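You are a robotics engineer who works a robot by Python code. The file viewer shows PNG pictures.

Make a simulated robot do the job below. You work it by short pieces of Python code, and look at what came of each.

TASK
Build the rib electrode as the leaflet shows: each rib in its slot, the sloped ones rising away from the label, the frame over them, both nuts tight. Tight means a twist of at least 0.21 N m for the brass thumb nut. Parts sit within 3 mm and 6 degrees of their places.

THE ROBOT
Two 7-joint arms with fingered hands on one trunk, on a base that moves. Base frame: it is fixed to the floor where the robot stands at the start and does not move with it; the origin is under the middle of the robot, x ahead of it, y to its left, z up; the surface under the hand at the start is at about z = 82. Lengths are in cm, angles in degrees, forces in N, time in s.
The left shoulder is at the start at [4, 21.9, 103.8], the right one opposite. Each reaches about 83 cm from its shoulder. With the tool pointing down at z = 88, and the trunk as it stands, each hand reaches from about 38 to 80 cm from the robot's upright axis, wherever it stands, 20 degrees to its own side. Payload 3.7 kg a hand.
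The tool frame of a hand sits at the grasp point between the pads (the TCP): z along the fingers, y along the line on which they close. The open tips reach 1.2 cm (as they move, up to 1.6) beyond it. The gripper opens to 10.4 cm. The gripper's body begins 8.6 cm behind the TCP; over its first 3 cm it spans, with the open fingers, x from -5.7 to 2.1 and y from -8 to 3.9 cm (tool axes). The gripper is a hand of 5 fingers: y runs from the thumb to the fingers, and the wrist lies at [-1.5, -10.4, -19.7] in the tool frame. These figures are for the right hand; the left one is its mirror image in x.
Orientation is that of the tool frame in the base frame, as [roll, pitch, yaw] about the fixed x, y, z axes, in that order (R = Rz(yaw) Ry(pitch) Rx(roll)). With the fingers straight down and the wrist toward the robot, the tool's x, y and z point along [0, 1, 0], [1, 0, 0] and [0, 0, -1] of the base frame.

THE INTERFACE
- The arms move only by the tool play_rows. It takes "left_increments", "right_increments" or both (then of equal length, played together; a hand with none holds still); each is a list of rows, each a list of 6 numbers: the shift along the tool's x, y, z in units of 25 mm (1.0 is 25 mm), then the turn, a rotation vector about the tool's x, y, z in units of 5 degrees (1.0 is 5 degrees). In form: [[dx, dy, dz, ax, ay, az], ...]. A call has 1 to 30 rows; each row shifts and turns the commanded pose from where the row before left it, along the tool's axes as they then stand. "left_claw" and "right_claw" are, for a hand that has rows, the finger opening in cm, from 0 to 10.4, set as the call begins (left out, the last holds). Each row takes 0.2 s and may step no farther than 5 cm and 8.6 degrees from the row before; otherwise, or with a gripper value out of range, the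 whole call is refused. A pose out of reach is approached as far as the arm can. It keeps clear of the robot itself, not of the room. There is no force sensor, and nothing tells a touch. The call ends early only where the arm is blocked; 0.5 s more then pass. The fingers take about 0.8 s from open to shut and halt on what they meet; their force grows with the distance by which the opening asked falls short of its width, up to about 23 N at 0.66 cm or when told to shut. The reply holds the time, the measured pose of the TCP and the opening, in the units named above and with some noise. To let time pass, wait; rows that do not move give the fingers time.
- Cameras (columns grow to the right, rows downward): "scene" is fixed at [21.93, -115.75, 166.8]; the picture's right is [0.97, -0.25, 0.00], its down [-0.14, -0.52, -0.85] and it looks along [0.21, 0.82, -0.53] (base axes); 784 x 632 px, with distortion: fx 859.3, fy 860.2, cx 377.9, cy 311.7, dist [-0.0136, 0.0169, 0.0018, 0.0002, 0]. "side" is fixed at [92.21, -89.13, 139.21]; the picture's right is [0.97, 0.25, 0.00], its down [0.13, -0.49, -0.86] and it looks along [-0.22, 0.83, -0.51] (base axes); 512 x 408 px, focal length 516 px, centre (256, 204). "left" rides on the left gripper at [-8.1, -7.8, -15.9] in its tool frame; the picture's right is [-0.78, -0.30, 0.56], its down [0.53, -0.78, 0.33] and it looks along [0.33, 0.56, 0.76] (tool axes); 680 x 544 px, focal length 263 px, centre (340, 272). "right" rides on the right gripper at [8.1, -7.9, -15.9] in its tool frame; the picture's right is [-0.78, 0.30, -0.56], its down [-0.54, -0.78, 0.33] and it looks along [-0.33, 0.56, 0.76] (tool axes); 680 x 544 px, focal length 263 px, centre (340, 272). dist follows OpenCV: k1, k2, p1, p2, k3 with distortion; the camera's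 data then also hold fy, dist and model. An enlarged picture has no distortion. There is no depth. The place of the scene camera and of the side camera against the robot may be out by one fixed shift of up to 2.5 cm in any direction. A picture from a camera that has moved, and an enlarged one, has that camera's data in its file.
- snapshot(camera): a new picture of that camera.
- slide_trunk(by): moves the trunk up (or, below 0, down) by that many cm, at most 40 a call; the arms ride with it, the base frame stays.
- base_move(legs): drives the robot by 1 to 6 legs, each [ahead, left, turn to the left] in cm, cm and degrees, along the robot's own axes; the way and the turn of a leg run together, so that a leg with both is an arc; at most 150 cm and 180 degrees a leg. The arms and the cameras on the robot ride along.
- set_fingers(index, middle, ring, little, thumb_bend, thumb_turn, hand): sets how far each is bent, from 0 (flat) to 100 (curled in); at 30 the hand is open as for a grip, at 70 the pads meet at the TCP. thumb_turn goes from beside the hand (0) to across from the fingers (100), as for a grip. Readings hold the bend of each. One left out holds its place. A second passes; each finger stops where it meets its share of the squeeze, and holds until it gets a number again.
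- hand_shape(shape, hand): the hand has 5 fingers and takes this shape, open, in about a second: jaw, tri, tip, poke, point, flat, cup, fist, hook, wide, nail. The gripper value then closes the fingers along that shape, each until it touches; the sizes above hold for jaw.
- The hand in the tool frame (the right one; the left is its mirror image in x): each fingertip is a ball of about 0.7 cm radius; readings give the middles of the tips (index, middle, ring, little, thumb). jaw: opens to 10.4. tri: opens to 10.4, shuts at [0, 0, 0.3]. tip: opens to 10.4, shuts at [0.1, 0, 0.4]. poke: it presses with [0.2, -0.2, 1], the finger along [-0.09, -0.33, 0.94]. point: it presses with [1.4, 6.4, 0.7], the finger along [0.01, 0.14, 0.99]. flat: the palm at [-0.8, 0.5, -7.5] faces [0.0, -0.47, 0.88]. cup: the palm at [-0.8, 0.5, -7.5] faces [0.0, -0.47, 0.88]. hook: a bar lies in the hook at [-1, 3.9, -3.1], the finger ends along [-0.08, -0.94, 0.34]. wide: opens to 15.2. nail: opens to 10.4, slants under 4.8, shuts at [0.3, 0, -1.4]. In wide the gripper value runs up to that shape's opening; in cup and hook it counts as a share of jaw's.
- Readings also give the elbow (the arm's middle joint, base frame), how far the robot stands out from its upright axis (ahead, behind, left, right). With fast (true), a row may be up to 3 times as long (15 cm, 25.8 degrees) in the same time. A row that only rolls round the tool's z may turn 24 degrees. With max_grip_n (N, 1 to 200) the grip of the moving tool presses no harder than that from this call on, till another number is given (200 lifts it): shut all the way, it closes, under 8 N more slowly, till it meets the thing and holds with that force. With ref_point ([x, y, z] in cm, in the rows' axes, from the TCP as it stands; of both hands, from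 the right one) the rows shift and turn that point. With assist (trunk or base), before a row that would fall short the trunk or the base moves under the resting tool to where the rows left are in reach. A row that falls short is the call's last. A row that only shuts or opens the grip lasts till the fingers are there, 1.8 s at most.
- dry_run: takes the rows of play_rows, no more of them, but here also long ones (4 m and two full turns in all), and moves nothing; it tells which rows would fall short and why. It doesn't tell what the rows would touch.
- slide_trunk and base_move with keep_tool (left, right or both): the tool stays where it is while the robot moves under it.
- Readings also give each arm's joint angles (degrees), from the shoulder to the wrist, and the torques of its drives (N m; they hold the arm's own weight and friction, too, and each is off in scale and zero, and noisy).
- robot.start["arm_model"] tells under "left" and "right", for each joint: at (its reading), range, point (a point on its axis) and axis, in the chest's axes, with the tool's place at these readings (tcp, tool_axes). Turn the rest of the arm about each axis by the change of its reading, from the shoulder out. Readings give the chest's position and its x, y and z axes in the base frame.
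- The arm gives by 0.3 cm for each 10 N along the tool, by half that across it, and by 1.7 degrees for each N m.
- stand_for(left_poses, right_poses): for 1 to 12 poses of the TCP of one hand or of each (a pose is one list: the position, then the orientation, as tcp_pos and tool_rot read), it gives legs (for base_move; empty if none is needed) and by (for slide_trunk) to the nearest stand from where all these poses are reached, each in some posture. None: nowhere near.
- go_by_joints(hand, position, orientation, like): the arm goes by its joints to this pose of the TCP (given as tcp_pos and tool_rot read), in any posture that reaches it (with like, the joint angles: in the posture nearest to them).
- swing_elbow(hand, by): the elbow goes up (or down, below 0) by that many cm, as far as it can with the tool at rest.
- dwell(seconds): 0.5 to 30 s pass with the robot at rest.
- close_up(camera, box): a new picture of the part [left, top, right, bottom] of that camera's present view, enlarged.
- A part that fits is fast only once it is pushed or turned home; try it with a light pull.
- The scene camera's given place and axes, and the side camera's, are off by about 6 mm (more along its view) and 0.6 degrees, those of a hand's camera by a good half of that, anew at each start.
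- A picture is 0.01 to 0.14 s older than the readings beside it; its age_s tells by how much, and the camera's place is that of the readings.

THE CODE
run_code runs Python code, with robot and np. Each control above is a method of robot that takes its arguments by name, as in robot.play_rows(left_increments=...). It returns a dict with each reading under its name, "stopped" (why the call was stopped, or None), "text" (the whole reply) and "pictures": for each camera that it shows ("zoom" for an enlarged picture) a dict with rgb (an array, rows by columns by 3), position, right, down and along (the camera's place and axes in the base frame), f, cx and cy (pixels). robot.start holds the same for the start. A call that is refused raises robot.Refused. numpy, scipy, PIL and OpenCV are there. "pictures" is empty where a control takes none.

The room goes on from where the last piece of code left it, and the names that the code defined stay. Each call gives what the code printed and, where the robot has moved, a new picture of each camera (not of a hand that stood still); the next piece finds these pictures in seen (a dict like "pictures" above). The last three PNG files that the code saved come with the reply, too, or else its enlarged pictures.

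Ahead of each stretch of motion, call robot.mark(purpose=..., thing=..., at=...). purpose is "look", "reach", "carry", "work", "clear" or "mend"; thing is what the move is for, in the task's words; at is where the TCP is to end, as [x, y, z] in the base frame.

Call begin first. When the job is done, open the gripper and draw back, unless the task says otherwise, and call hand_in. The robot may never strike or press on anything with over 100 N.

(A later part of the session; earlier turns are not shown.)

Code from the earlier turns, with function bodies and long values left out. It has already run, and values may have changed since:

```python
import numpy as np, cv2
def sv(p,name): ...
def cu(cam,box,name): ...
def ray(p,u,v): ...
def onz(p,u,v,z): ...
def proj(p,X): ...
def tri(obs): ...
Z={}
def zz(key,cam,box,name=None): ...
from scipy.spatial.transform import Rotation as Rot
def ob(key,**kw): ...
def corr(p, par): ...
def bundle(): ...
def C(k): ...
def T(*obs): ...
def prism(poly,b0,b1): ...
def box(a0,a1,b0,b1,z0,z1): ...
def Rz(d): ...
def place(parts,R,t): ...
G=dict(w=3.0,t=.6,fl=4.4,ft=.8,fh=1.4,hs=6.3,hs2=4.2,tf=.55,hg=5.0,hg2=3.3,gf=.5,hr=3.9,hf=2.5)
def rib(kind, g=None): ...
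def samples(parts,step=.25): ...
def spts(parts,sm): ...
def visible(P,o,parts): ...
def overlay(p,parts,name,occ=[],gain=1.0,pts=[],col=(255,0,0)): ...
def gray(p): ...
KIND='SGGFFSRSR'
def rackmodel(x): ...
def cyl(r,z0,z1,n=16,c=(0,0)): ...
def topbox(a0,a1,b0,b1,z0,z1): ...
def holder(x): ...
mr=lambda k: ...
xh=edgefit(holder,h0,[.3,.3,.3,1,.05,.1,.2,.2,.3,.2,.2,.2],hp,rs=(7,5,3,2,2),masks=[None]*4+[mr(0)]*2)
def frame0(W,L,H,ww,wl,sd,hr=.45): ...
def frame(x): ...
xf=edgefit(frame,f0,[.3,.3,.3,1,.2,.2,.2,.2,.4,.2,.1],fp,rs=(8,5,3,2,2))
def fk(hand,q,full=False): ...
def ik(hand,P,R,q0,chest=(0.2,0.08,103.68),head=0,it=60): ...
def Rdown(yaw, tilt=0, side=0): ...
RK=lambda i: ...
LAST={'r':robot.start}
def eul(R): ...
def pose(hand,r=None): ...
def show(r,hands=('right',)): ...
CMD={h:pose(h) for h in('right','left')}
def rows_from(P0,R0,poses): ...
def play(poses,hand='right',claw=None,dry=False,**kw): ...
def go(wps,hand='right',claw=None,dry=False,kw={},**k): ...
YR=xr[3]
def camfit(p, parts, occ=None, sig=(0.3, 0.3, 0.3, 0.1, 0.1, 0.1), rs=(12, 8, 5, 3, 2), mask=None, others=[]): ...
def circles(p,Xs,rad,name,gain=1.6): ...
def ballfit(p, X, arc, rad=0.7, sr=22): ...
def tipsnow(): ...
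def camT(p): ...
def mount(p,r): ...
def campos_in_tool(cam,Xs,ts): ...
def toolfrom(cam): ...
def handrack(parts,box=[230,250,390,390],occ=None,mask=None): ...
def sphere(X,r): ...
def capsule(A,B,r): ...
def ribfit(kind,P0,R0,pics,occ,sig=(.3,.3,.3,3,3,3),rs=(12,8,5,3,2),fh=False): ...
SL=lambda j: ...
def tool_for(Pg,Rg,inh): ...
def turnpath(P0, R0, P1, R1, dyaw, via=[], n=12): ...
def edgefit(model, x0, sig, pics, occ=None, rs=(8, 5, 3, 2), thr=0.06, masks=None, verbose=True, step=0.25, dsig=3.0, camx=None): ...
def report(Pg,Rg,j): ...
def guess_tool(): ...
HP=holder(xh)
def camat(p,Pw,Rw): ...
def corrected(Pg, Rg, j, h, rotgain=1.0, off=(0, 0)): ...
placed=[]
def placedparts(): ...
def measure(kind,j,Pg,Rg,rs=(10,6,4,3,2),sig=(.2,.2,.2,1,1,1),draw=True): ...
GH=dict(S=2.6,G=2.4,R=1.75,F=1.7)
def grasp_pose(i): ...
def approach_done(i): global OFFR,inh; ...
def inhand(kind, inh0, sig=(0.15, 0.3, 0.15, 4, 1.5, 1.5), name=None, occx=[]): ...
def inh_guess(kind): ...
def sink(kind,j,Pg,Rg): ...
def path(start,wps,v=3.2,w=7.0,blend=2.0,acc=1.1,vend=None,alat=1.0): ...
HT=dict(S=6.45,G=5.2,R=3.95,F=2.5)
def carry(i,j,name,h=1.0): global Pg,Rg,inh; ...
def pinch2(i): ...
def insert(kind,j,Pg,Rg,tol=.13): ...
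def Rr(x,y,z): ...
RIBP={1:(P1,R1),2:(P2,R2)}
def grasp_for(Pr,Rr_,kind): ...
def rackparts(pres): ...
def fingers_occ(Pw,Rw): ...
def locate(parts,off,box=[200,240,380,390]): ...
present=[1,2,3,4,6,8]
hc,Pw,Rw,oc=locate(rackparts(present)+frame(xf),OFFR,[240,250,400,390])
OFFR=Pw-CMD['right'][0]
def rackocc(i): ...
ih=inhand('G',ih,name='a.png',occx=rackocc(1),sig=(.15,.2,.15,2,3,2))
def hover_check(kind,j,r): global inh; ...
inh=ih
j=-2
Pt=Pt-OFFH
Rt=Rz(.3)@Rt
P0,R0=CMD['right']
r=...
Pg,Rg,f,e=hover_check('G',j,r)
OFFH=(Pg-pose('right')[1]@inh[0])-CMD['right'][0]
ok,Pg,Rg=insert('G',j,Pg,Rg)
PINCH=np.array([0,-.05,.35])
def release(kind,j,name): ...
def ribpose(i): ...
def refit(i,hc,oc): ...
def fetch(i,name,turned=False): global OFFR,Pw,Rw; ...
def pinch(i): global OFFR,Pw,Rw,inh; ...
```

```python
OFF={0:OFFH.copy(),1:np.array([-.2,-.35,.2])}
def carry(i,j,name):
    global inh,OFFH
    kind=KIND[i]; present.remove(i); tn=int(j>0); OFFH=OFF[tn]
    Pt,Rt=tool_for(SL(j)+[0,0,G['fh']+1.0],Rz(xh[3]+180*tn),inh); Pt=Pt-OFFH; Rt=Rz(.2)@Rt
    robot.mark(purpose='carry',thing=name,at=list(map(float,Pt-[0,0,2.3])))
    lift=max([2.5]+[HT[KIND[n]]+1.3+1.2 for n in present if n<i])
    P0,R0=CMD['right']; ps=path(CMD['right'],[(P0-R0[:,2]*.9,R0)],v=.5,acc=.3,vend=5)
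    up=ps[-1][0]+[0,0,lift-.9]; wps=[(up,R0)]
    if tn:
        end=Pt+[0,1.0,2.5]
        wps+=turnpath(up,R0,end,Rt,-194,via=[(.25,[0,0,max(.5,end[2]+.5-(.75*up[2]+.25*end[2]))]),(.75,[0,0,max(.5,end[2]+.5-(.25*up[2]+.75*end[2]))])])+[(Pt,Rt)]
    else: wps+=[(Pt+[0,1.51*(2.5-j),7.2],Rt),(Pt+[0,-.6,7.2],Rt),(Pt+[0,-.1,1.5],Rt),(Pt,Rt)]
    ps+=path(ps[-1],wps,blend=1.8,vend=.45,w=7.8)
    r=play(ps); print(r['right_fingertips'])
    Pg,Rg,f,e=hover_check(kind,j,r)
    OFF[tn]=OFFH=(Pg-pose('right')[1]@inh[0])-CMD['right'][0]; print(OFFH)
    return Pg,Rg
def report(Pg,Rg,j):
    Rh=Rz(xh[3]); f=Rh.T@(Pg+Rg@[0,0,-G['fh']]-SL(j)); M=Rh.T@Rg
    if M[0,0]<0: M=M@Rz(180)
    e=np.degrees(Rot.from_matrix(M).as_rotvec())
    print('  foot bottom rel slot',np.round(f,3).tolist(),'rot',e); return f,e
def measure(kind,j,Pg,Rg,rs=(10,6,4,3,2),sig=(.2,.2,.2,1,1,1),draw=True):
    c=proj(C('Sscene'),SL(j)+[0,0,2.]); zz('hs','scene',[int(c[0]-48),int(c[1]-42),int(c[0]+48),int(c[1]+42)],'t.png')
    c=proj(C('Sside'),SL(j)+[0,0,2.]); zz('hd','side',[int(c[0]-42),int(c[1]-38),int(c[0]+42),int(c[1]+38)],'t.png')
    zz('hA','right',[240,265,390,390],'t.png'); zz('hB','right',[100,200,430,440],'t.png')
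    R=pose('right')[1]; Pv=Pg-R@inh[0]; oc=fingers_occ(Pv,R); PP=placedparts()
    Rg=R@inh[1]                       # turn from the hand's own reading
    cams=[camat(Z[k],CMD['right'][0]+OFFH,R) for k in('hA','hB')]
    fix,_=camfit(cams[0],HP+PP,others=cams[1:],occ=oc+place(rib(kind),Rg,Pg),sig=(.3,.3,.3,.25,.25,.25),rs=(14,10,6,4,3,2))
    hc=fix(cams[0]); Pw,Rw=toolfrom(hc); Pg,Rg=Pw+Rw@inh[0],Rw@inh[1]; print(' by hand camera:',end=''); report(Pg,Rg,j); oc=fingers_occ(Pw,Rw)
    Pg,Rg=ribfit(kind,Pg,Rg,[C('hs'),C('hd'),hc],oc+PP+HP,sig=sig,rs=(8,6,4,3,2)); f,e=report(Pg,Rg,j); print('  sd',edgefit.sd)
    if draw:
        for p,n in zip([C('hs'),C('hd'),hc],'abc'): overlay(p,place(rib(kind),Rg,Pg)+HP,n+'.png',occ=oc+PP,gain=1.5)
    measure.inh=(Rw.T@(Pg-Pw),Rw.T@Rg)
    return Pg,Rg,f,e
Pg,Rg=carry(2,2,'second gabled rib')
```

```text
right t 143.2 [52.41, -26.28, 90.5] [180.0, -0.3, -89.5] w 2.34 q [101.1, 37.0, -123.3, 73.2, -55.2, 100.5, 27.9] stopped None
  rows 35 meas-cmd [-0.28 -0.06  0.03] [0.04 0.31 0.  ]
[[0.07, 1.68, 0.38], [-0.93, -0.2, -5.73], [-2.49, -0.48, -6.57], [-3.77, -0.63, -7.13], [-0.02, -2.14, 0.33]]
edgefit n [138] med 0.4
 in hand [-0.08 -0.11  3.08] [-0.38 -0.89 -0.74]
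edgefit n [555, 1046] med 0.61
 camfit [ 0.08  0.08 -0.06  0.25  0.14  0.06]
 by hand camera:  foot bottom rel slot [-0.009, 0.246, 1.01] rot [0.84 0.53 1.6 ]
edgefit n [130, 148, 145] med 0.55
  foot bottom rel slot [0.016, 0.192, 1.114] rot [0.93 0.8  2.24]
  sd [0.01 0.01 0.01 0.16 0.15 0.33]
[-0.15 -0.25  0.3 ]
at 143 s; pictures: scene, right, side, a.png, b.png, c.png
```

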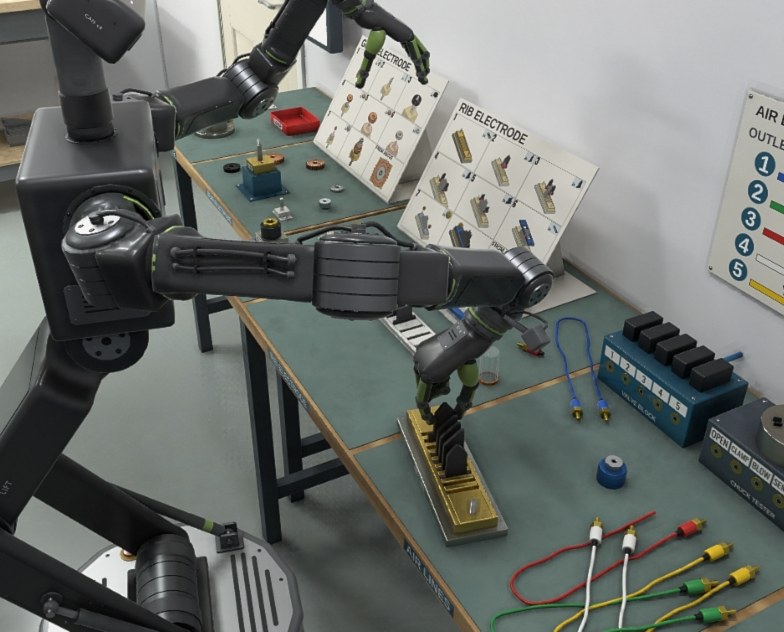

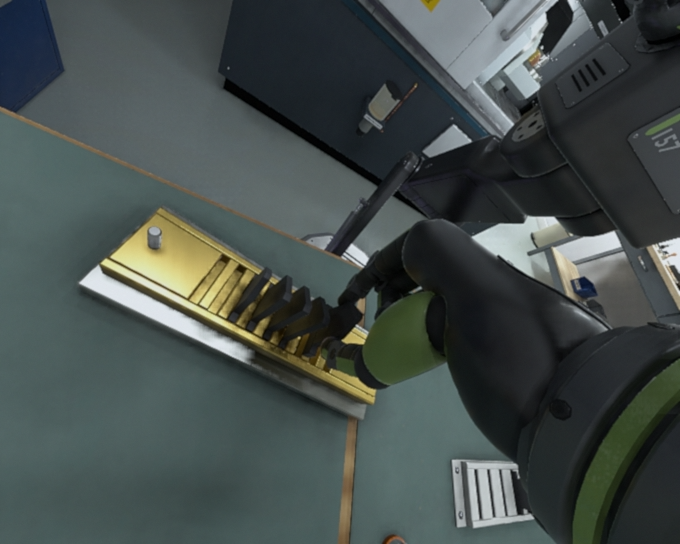

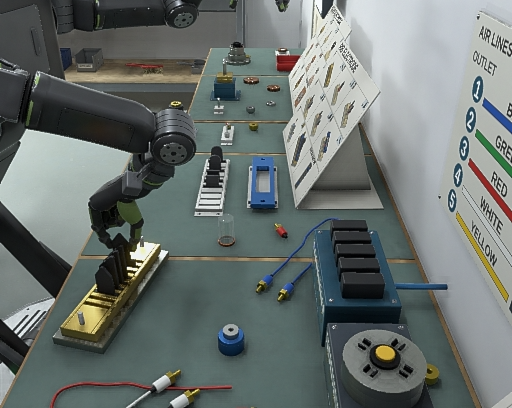

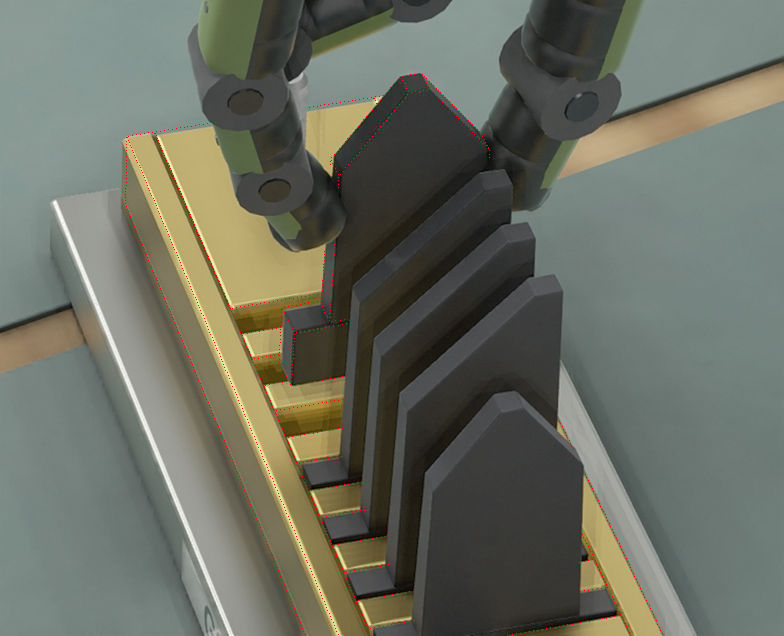

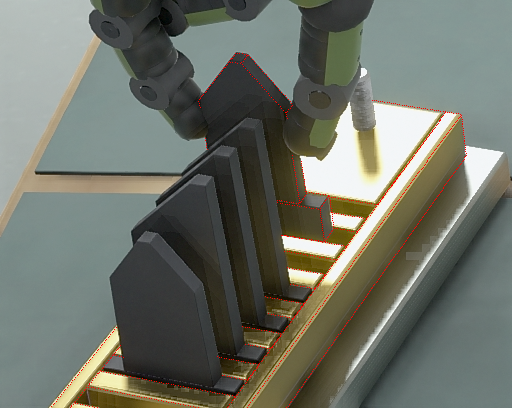

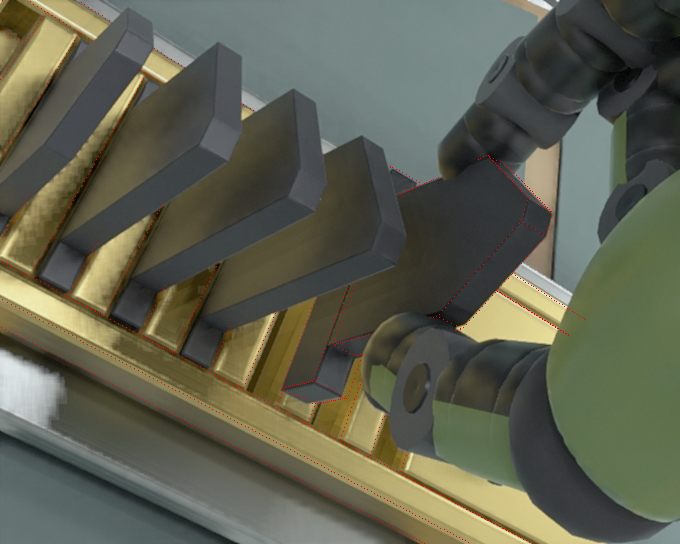

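```python
inh=measure.inh
ok,Pg,Rg=insert('G',2,Pg,Rg); print(ok)
```

```text
right t 144.7 [52.52, -26.27, 89.7] [-179.0, -1.1, -91.5] w 2.34 q [100.6, 37.4, -123.6, 73.8, -55.6, 98.6, 30.0] stopped None
  rows 4 meas-cmd [-0.11  0.08  0.07] [0.17 0.11 0.25]
edgefit n [569, 995] med 0.65
 camfit [ 0.09  0.04 -0.11  0.26  0.2   0.18]
 by hand camera:  foot bottom rel slot [0.053, 0.042, 0.327] rot [ 0.13 -0.13  0.37]
edgefit n [127, 128, 141] med 0.54
  foot bottom rel slot [0.044, 0.029, 0.31] rot [-0.1  -0.09  0.31]
  sd [0.01 0.01 0.01 0.16 0.16 0.38]
right t 146.2 [52.39, -26.45, 88.2] [-179.2, -1.1, -91.9] w 2.36 q [98.9, 37.1, -123.7, 73.0, -56.1, 97.3, 29.8] stopped None
  rows 6 meas-cmd [-0.21 -0.07  0.1 ] [0.12 0.25 0.03]
edgefit n [520, 936] med 0.62
 camfit [ 0.09  0.04 -0.03  0.25  0.28  0.25]
 by hand camera:  foot bottom rel slot [-0.034, -0.003, -1.118] rot [0.12 0.15 0.03]
edgefit n [91, 79, 114] med 0.54
  foot bottom rel slot [-0.03, -0.03, -1.13] rot [ 0.19 -0.28  0.29]
  sd [0.01 0.02 0.01 0.2  0.21 0.48]
[[0.07, 1.68, 0.38], [-0.93, -0.2, -5.73], [-2.49, -0.48, -6.57], [-3.77, -0.63, -7.13], [-0.02, -2.14, 0.33]]
True
at 146 s; pictures: scene, right, side, a.png, b.png, c.png
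```

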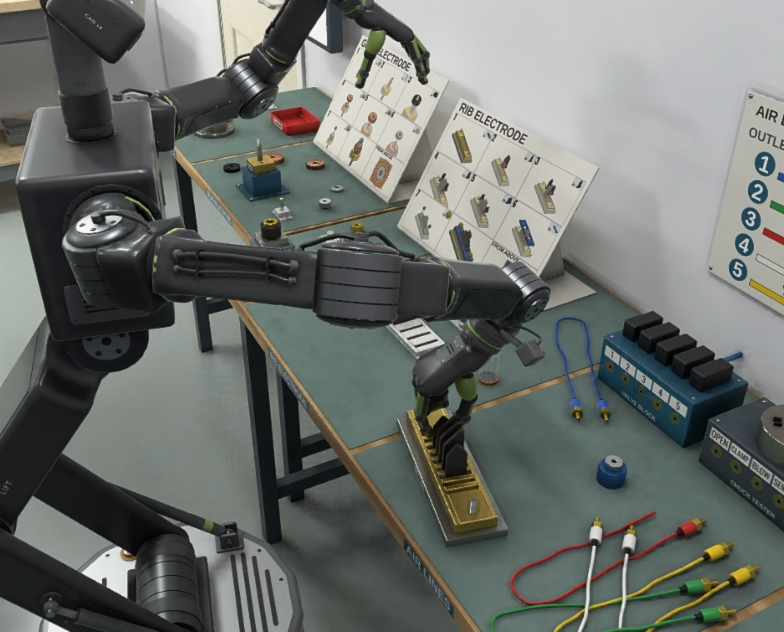

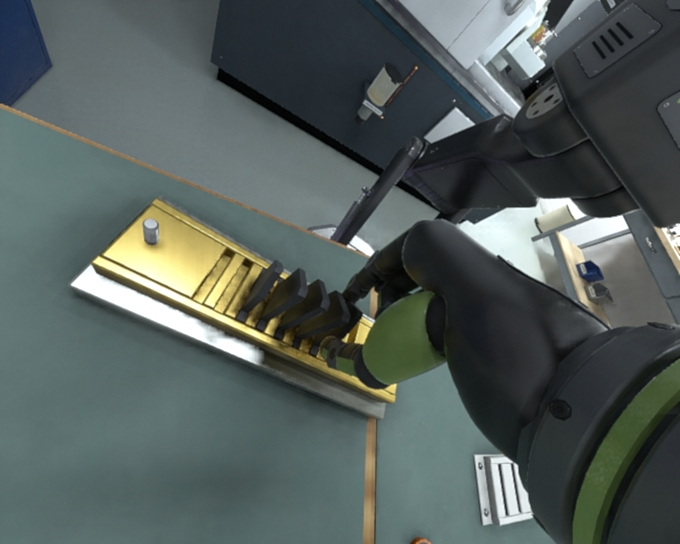

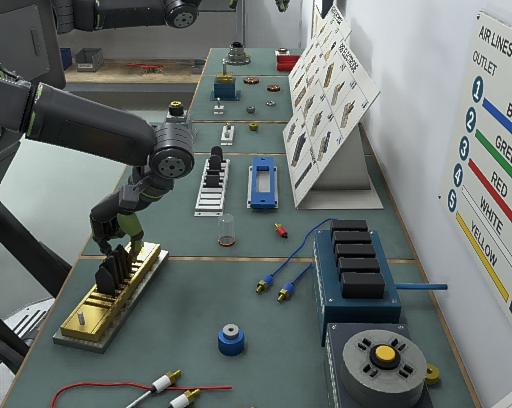

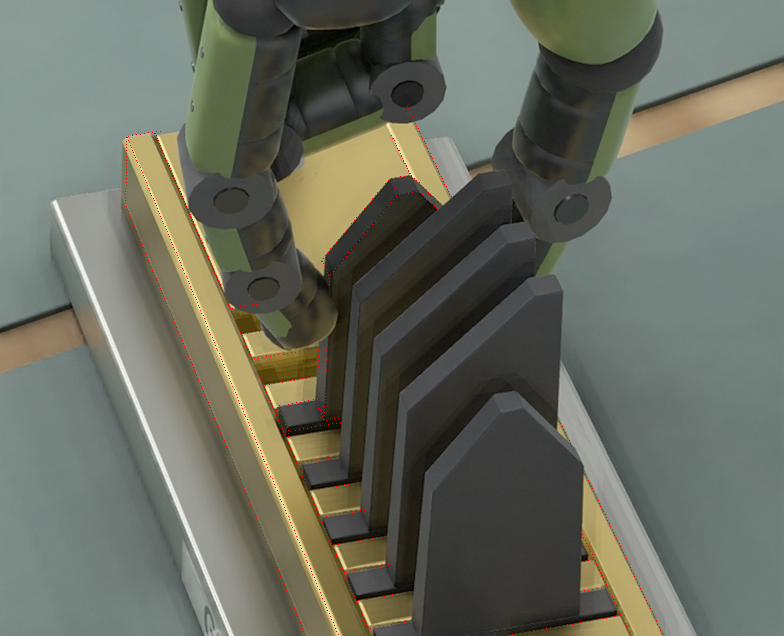

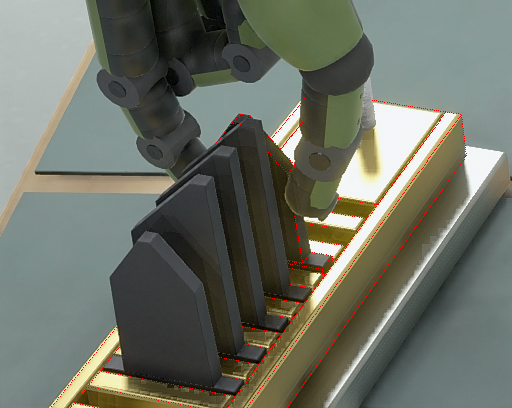

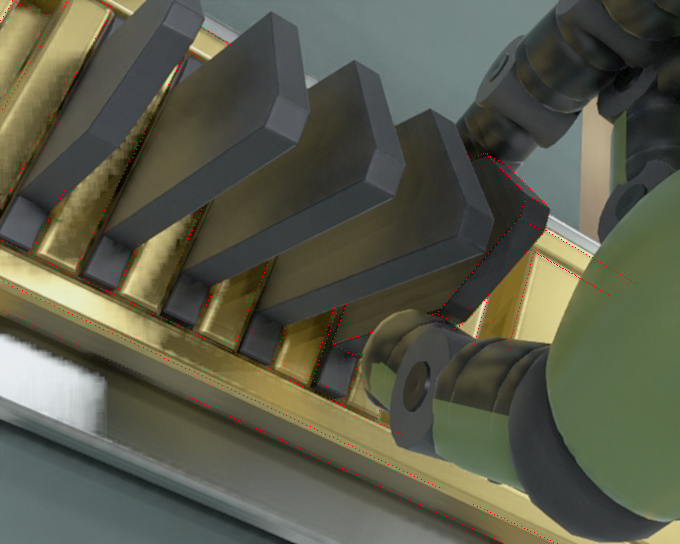

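```python
PINCH=np.array([0.02,-.12,.35])
release('G',2,'second gabled rib')
fetch(6,'first round rib',turned=True)
pinch(6)
zz('hs','side',[80,235,165,310],'c.png');
```

```text
right t 147.7 [52.39, -26.48, 88.21] [-179.2, -1.1, -92.0] w 4.23 q [98.9, 37.2, -123.7, 73.0, -56.1, 97.3, 29.8] stopped None
  rows 1 meas-cmd [-0.21 -0.1   0.11] [ 0.12  0.25 -0.07]
right t 156.4 [54.92, 16.46, 87.01] [-179.8, -0.1, 103.7] w 4.23 q [85.9, -1.4, -102.8, 89.2, -132.2, 72.5, -91.7] stopped None
  rows 35 meas-cmd [-0.15 -0.06  0.16] [ 0.05  0.22 -0.02]
[[0.1, 2.93, 0.46], [-0.91, -0.33, -4.72], [-2.45, -0.75, -5.51], [-3.58, -0.82, -6.18], [0.0, -2.94, 0.24]]
edgefit n [171, 447] med 0.55
 camfit [ 0.08  0.05 -0.08 -0.07 -0.08  0.  ]
 offset [0.02 0.02 0.21] [-179.86   -0.02  103.7 ]
edgefit n [167, 116] med 0.58
 rib 6 [0.01 0.01 0.01] [ 0.46 -0.06  0.01]
step [-0.01 -0.1   1.13]
right t 157.4 [54.86, 16.5, 85.81] [-179.9, -0.1, 103.7] w 4.23 q [84.8, -1.6, -103.8, 88.7, -133.4, 71.7, -91.1] stopped None
  rows 3 meas-cmd [-0.12  0.02  0.1 ] [ 0.07  0.12 -0.02]
edgefit n [149, 435] med 0.5
 camfit [ 0.07 -0.02  0.04 -0.07 -0.05 -0.02]
 offset [ 0.09 -0.03  0.27] [-179.93   -0.02  103.68]
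pinch in rib frame [ 0.07 -0.06  1.8 ]
right t 158.9 [54.86, 16.5, 85.81] [-179.9, -0.1, 103.6] w 2.17 q [84.8, -1.6, -103.8, 88.7, -133.4, 71.7, -91.1] stopped None
  rows 1 meas-cmd [-0.12  0.02  0.1 ] [ 0.07  0.12 -0.12]
[[0.0, 1.74, 0.5], [-0.83, -0.3, -5.18], [-2.53, -0.71, -5.95], [-3.69, -0.71, -6.65], [0.03, -2.2, 0.38]]
Traceback (most recent call last):
  File "code76", line 5, in <module>
    pinch(6)
    ~~~~~^^^
  File "code73", line 33, in pinch
    r=play([CMD['right']],claw=0,max_grip_n=8); print(r['right_fingertips']); assert 2.2<r['right_grip_width']<2.9
                                                                                     ^^^^^^^^^^^^^^^^^^^^^^^^^^^^^
AssertionError
at 159 s; pictures: scene, right, side, a.png, t.png
```

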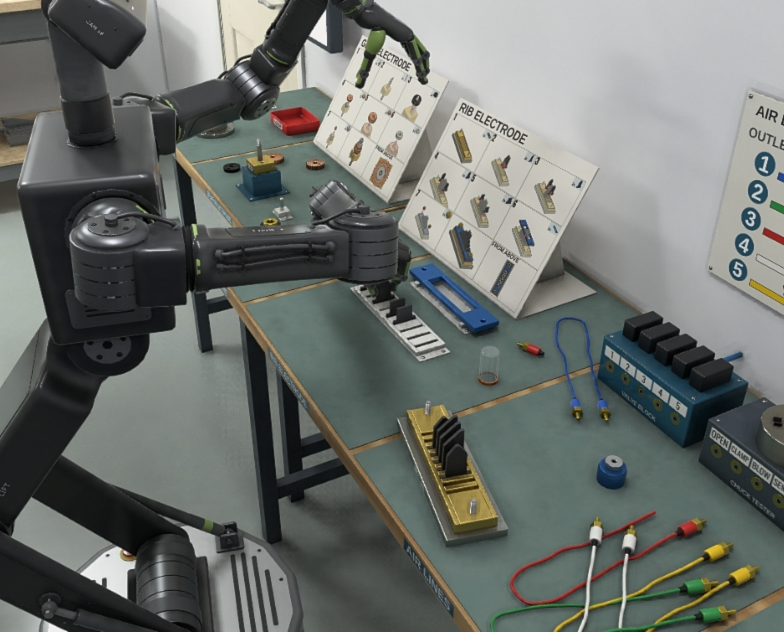

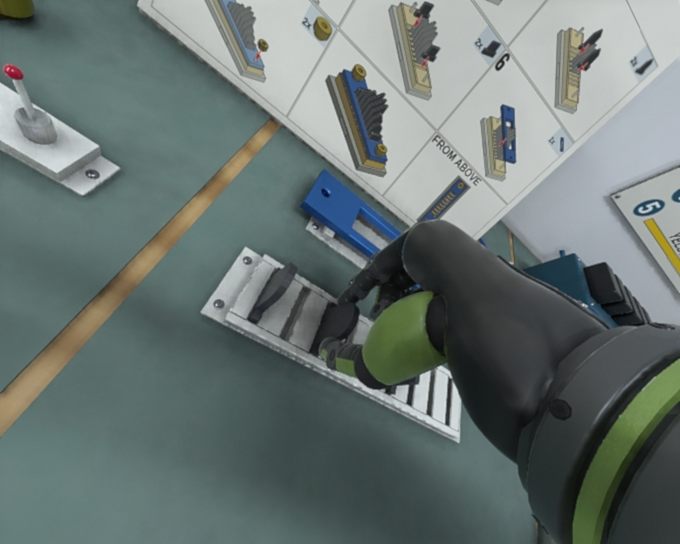

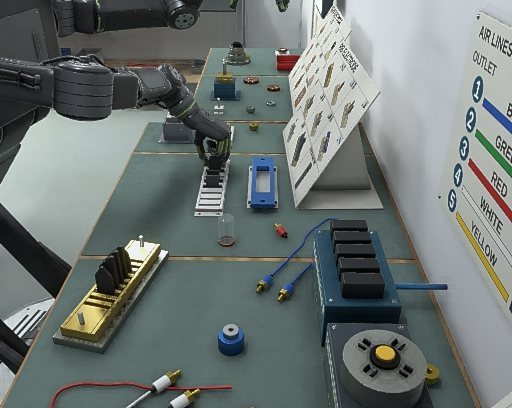

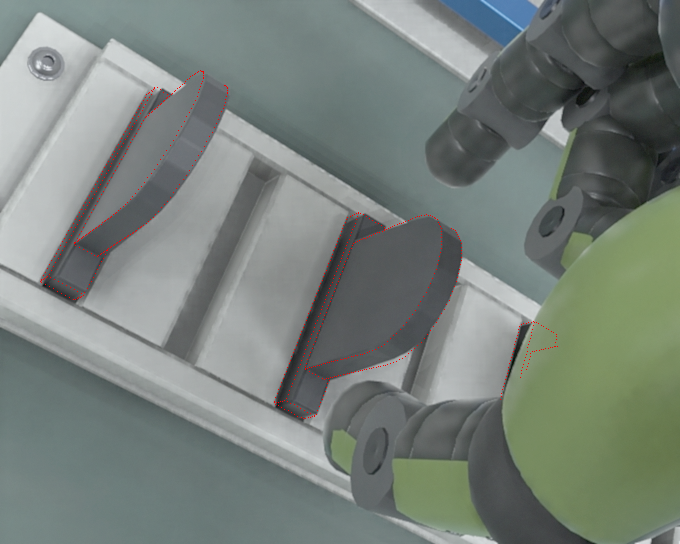

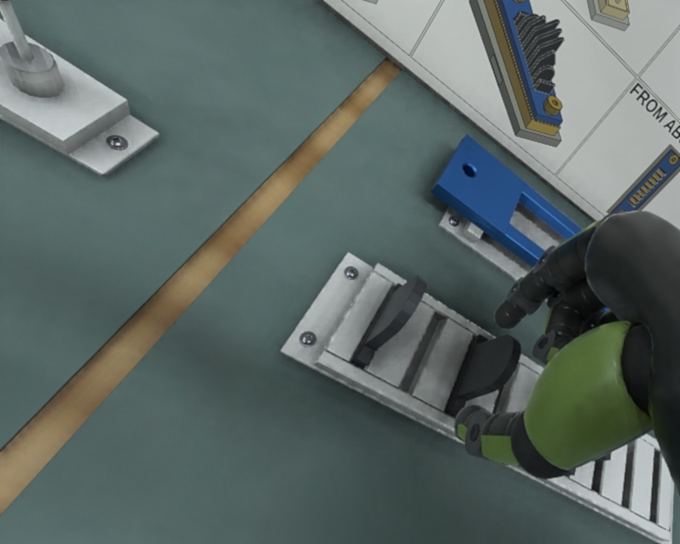

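```python
def held(): 
    tp=tipsnow(); return 3.65<tp[0][1]-tp[4][1]<4.3
def hover_check(kind,j,r):
    global inh
    assert held(), 'rib lost'
    inh=inhand(kind,inh,occx=[(((V-CMD['right'][0]-OFFH)@CMD['right'][1]),E) for V,E in placedparts()],sig=(.1,.15,.1,1.5,2,1.5))
    R=pose('right')[1]; Pv=CMD['right'][0]+OFFH
    o=measure(kind,j,Pv+R@inh[0],R@inh[1],sig=(.2,.2,.2,1.2,1.2,1.2)); inh=measure.inh; return o
def shut(i):
    global inh
    k=KIND[i]; Pr,Rr_=RIBP[i]; assert held()
    inh=inhand(k,(Rw.T@(Pr-Pw),Rw.T@Rr_),name='b.png',occx=rackocc(i),sig=(.1,.15,.1,2,1.5,1.))
def pinch(i):
    global OFFR,inh,Pw,Rw
    k=KIND[i]; Pr,Rr_=RIBP[i]; Pn=Pr+Rr_@[0,0,GH[k]]-Rw@PINCH-OFFR
    d=Rw.T@(Pn-CMD['right'][0]); print('step',d); assert np.abs(d[:2]).max()<.45
    go([(Pn,CMD['right'][1])],acc=.5)
    hc,Pw,Rw,oc=locate(rackparts(present)+frame(xf),OFFR,[240,250,400,390]); OFFR=Pw-CMD['right'][0]
    d=Rr_.T@(Pw+Rw@PINCH-Pr); print('pinch in rib frame',d); assert abs(d[1])<.11 and abs(d[0])<.25
    r=play([CMD['right']],claw=0,max_grip_n=8); print(r['right_fingertips']); shut(i)
shut(6)
Pg,Rg=carry(6,-3,'first round rib')
f,e=report(Pg,Rg,-3); assert np.abs(f[:2]).max()<.6 and np.abs(e).max()<6
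ok,Pg,Rg=insert('R',-3,Pg,Rg); print(ok)
```

```text
edgefit n [119] med 0.48
 in hand [ 0.04 -0.21  2.17] [-1.56  0.08  0.56]
right t 165.9 [52.94, -34.01, 89.6] [-178.2, 0.2, 90.4] w 2.18 q [95.7, 82.5, -107.9, 116.6, -119.5, 51.1, -135.3] stopped None
  rows 30 meas-cmd [-0.07  0.07  0.22] [-0.13  0.24 -0.07]
[[0.0, 1.74, 0.5], [-0.76, -0.2, -5.88], [-2.5, -0.41, -6.62], [-3.71, -0.51, -7.05], [0.03, -2.2, 0.38]]
edgefit n [105] med 0.6
 in hand [-0.05 -0.24  2.15] [-0.85 -1.14  0.89]
edgefit n [533, 1128] med 0.52
 camfit [-0.04  0.08 -0.01 -0.28 -0.06  0.01]
 by hand camera:  foot bottom rel slot [-0.068, -0.139, 1.057] rot [-1.65  0.88 -0.17]
edgefit n [130, 83, 102] med 0.48
  foot bottom rel slot [-0.055, -0.041, 1.054] rot [-0.37  1.97  0.37]
  sd [0.01 0.01 0.01 0.21 0.29 0.33]
[-0.18 -0.08  0.4 ]
  foot bottom rel slot [-0.055, -0.041, 1.054] rot [-0.37  1.97  0.37]
right t 167.0 [52.82, -34.01, 88.86] [179.6, -0.1, 90.2] w 2.18 q [94.1, 83.4, -108.5, 117.5, -123.7, 48.3, -132.2] stopped None
  rows 4 meas-cmd [-0.14  0.05  0.25] [-0.18  0.01  0.1 ]
edgefit n [533, 1123] med 0.56
 camfit [ 0.02  0.06 -0.07 -0.33 -0.13 -0.14]
 by hand camera:  foot bottom rel slot [0.074, -0.064, 0.277] rot [-0.1  -0.31  0.03]
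edgefit n [161, 87, 89] med 0.58
  foot bottom rel slot [0.068, -0.022, 0.249] rot [0.6  0.23 0.63]
  sd [0.01 0.01 0.01 0.19 0.27 0.33]
right t 168.5 [52.78, -33.97, 87.35] [179.8, -0.2, 89.7] w 2.18 q [92.0, 82.7, -109.3, 117.1, -126.8, 46.6, -129.3] stopped None
  rows 6 meas-cmd [-0.11  0.05  0.21] [ 0.29  0.35 -0.02]
edgefit n [485, 1020] med 0.52
 camfit [-0.02  0.07 -0.11 -0.31 -0.15 -0.09]
 by hand camera:  foot bottom rel slot [-0.031, 0.004, -1.233] rot [ 0.03 -0.13 -0.42]
edgefit n [109, 32, 74] med 0.75
  foot bottom rel slot [-0.023, -0.014, -1.293] rot [ 0.03 -0.44 -0.77]
  sd [0.01 0.01 0.01 0.25 0.42 0.4 ]
[[0.0, 1.74, 0.5], [-0.76, -0.2, -5.88], [-2.5, -0.41, -6.62], [-3.71, -0.51, -7.05], [0.03, -2.2, 0.38]]
True
at 169 s; pictures: scene, right, side, a.png, b.png, c.png
```

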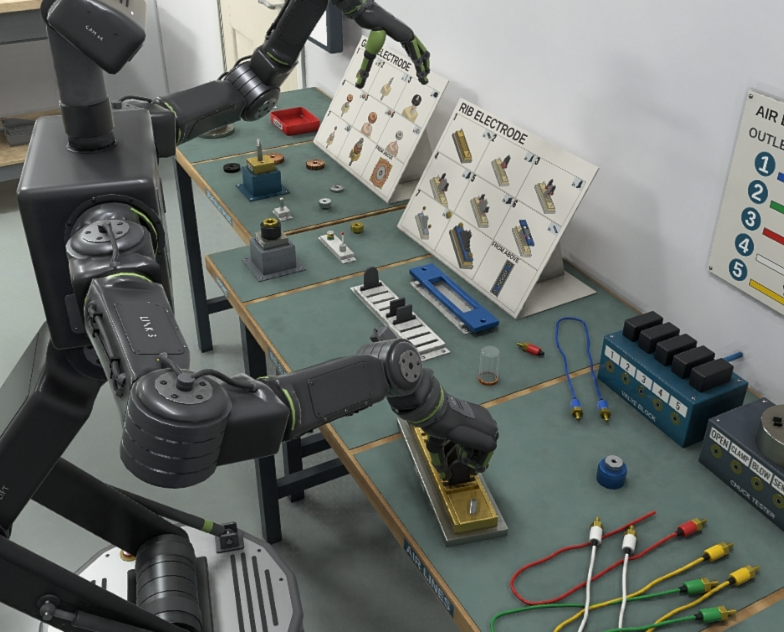

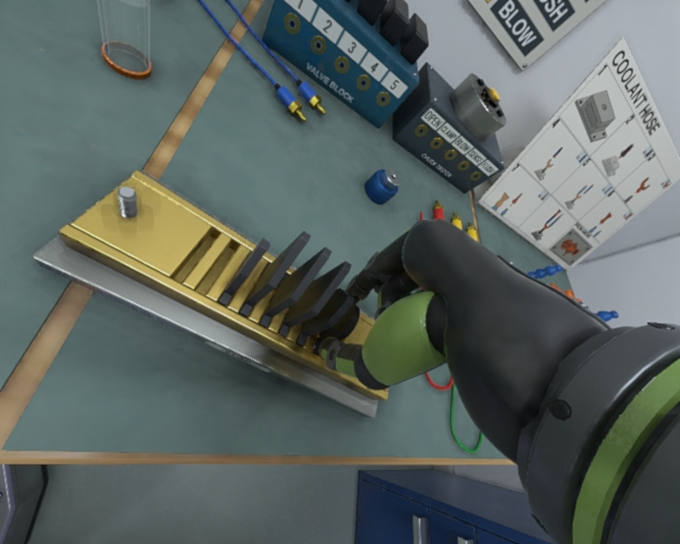

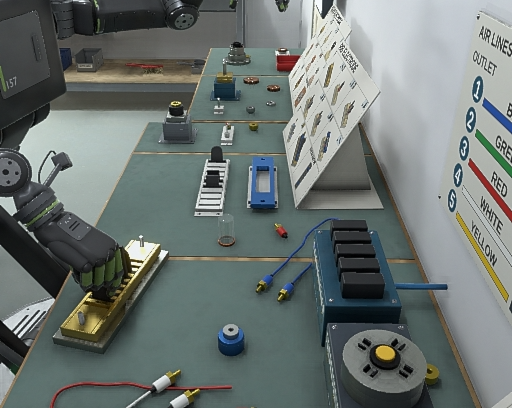

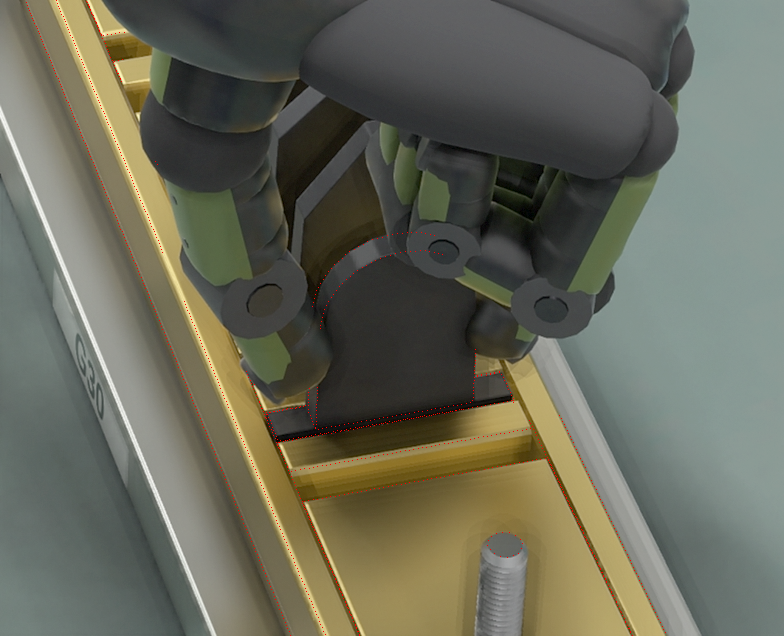

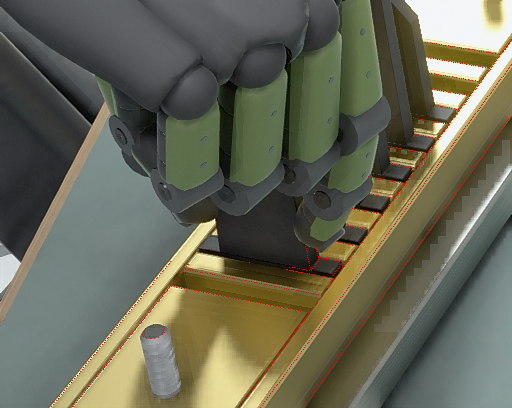

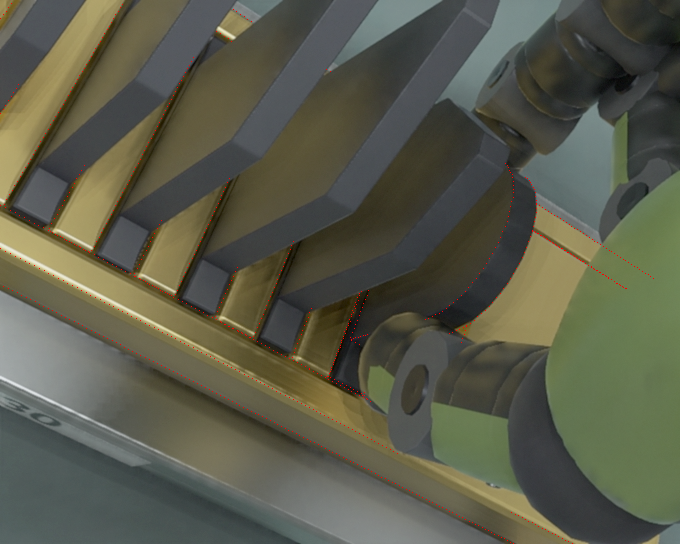

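```python
print(LAST['r']['left_tcp_pos'],LAST['r']['chest position'])
release('R',-3,'first round rib')
fetch(8,'second round rib')
pinch(8)
print(LAST['r']['left_tcp_pos'],LAST['r']['chest position'])
```

```text
[60.68, 34.11, 118.52] [8.18, 2.95, 115.47]
right t 169.8 [52.77, -33.99, 87.36] [179.8, -0.1, 89.7] w 4.34 q [92.0, 82.8, -109.2, 117.1, -126.8, 46.6, -129.4] stopped None
  rows 1 meas-cmd [-0.12  0.03  0.22] [ 0.19  0.35 -0.02]
right t 176.2 [53.56, 21.53, 86.96] [-179.7, 0.0, 103.5] w 4.37 q [78.0, -9.6, -95.3, 80.7, -138.0, 78.6, -96.7] stopped None
  rows 27 meas-cmd [-0.1  -0.06  0.11] [-0.07  0.29 -0.22]
[[0.07, 2.92, 0.44], [-0.91, -0.39, -4.62], [-2.56, -0.68, -5.61], [-3.61, -0.83, -6.23], [-0.02, -2.9, 0.27]]
edgefit n [88, 262] med 0.37
 camfit [-0.04  0.02 -0.   -0.01 -0.04  0.05]
 offset [0.07 0.   0.27] [-179.73    0.01  103.55]
edgefit n [169, 157] med 0.54
 rib 8 [-0.    0.01  0.02] [ 0.56 -0.07  0.18]
step [-0.04  0.02  1.18]
right t 177.2 [53.64, 21.69, 85.79] [-179.7, 0.0, 103.5] w 4.37 q [77.0, -9.8, -96.3, 79.7, -138.8, 77.4, -96.4] stopped None
  rows 3 meas-cmd [-0.05  0.13  0.12] [-0.07  0.29 -0.22]
edgefit n [77, 253] med 0.31
 camfit [ 0.02  0.06  0.06  0.07 -0.    0.07]
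 offset [0.09 0.09 0.33] [-179.72   -0.07  103.57]
pinch in rib frame [0.05 0.08 1.81]
right t 178.9 [53.58, 21.64, 85.84] [-179.7, 0.0, 103.5] w 2.51 q [77.0, -9.7, -96.3, 79.9, -138.8, 77.5, -96.3] stopped None
  rows 1 meas-cmd [-0.11  0.08  0.17] [-0.07  0.29 -0.22]
[[0.07, 1.96, 0.41], [-0.84, -0.37, -5.11], [-2.47, -0.74, -6.06], [-3.54, -0.71, -6.57], [0.01, -1.95, 0.25]]
edgefit n [101] med 0.47
 in hand [-0.18  0.02  2.13] [-1.09 -1.42 -0.35]
[60.63, 34.07, 118.44] [8.35, 3.34, 116.42]
at 179 s; pictures: scene, right, side, a.png, t.png, b.png
```

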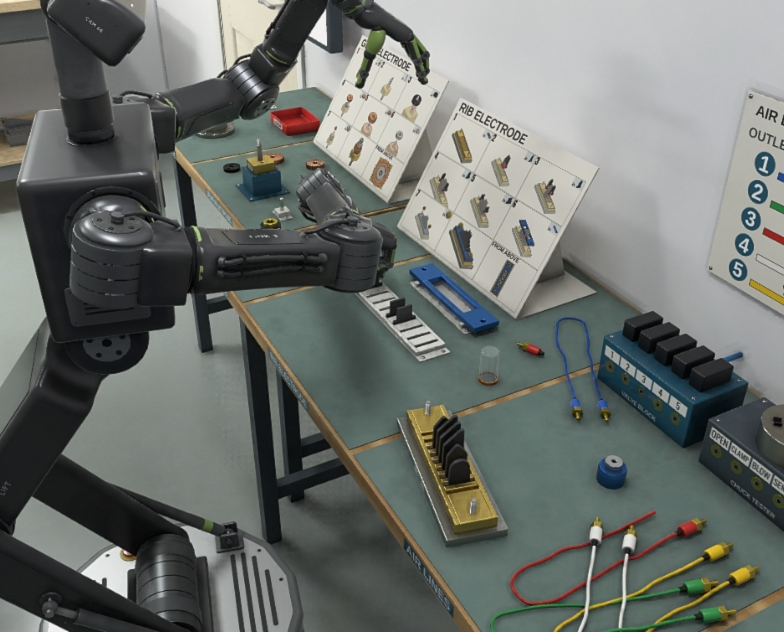

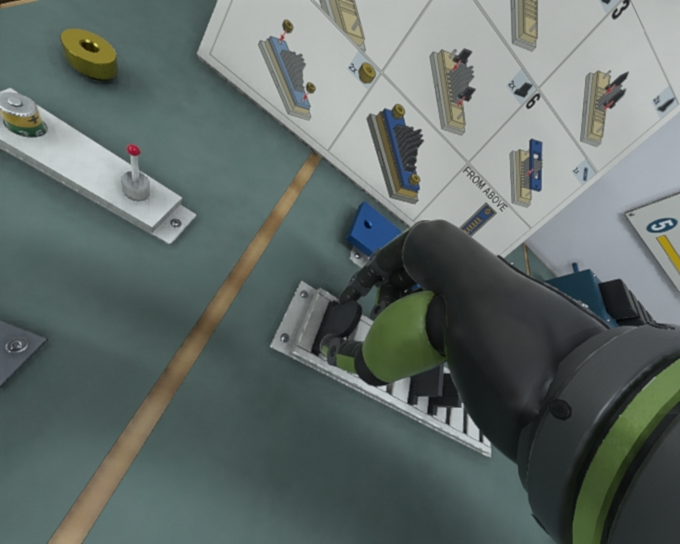

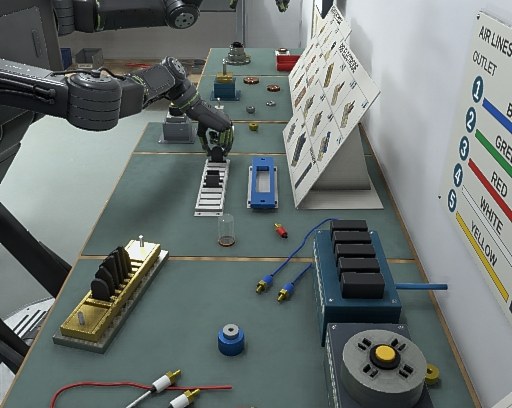

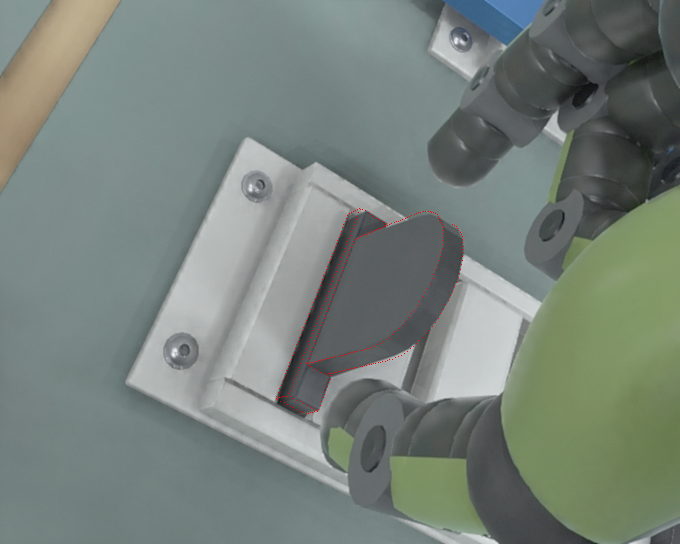

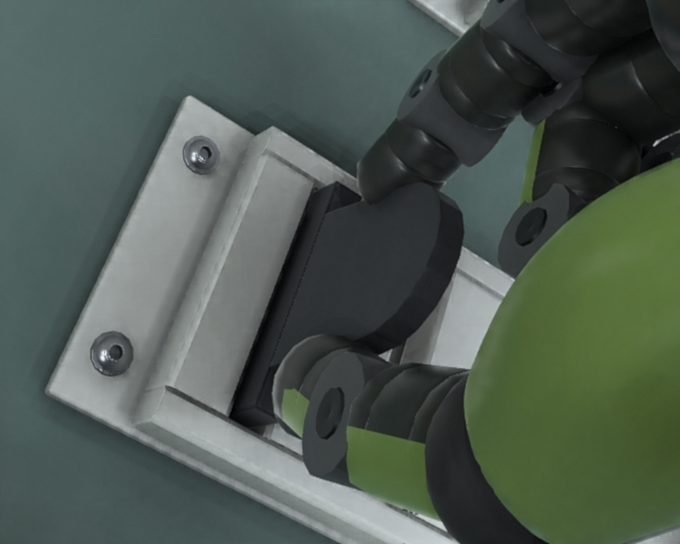

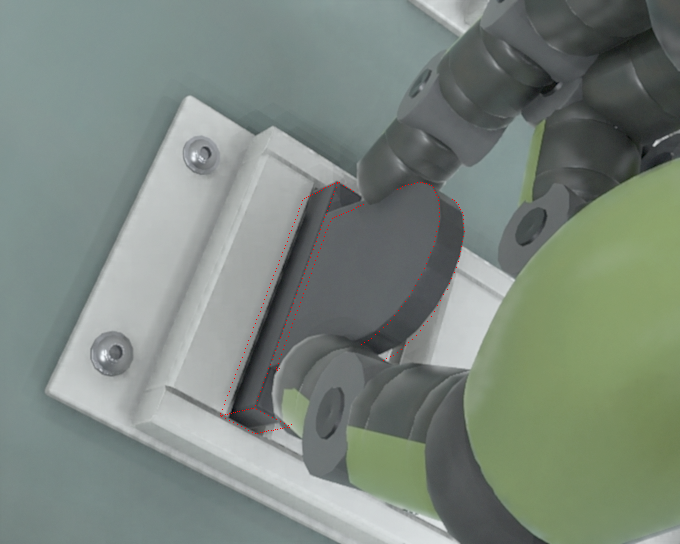

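```python
zz('n1r','right',[50,15,130,90],'t.png'); N1cam=camat(Z['n1r'],Pw,Rw)
inh=(np.array([-.08,0,2.15]),Rot.from_euler('x',-1,degrees=True).as_matrix()@Rdown(0).T)
Pg,Rg=carry(8,3,'second round rib')
f,e=report(Pg,Rg,3); assert np.abs(f[:2]).max()<.6 and np.abs(e).max()<6
ok,Pg,Rg=insert('R',3,Pg,Rg); print(ok)
```

```text
right t 188.1 [52.51, -24.89, 89.75] [-179.3, -0.1, -90.2] w 2.58 q [100.2, 36.3, -122.2, 74.1, -55.2, 98.9, 30.2] stopped None
  rows 37 meas-cmd [-0.22  0.01  0.33] [-0.1   0.3  -0.11]
[[0.07, 1.96, 0.41], [-0.93, -0.22, -5.9], [-2.51, -0.38, -6.59], [-3.72, -0.59, -7.05], [0.01, -1.95, 0.25]]
edgefit n [101] med 0.57
 in hand [-0.16  0.03  2.12] [ 0.09 -0.91 -0.47]
edgefit n [544, 1168] med 0.61
 camfit [0.04 0.08 0.03 0.28 0.17 0.15]
 by hand camera:  foot bottom rel slot [-0.062, 0.249, 1.128] rot [ 1.08 -0.62  0.71]
edgefit n [93, 90, 123] med 0.56
  foot bottom rel slot [-0.091, 0.291, 1.062] rot [ 1.07 -0.79  1.09]
  sd [0.01 0.01 0.02 0.19 0.31 0.37]
[-0.18 -0.1   0.4 ]
  foot bottom rel slot [-0.091, 0.291, 1.062] rot [ 1.07 -0.79  1.09]
right t 189.2 [52.66, -25.15, 88.91] [179.9, -1.4, -91.2] w 2.58 q [99.0, 35.3, -122.6, 72.0, -55.3, 99.2, 30.5] stopped None
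  rows 4 meas-cmd [-0.21 -0.01  0.28] [-0.32  0.32 -0.03]
edgefit n [548, 1112] med 0.63
 camfit [ 0.14 -0.14 -0.08  0.37  0.34  0.29]
 by hand camera:  foot bottom rel slot [-0.019, -0.085, 0.283] rot [-0.14  0.19  0.23]
edgefit n [100, 94, 85] med 0.51
  foot bottom rel slot [0.015, -0.074, 0.266] rot [-0.07 -0.15  0.31]
  sd [0.01 0.01 0.02 0.19 0.32 0.43]
right t 190.7 [52.67, -24.9, 87.41] [179.8, -1.4, -91.2] w 2.54 q [97.2, 34.8, -122.7, 71.3, -55.9, 97.9, 30.2] stopped None
  rows 6 meas-cmd [-0.2   0.17  0.27] [-0.36  0.33  0.15]
edgefit n [502, 1044] med 0.65
 camfit [ 0.04 -0.04 -0.06  0.31  0.17  0.22]
 by hand camera:  foot bottom rel slot [-0.06, 0.075, -1.208] rot [-0.19  0.13  0.17]
edgefit n [63, 57, 65] med 0.61
  foot bottom rel slot [-0.042, -0.001, -1.23] rot [-0.76  0.12  0.28]
  sd [0.02 0.02 0.02 0.27 0.45 0.58]
[[0.07, 1.96, 0.41], [-0.93, -0.22, -5.9], [-2.51, -0.38, -6.59], [-3.72, -0.59, -7.05], [0.01, -1.95, 0.25]]
True
at 191 s; pictures: scene, right, side, a.png, b.png, c.png
```

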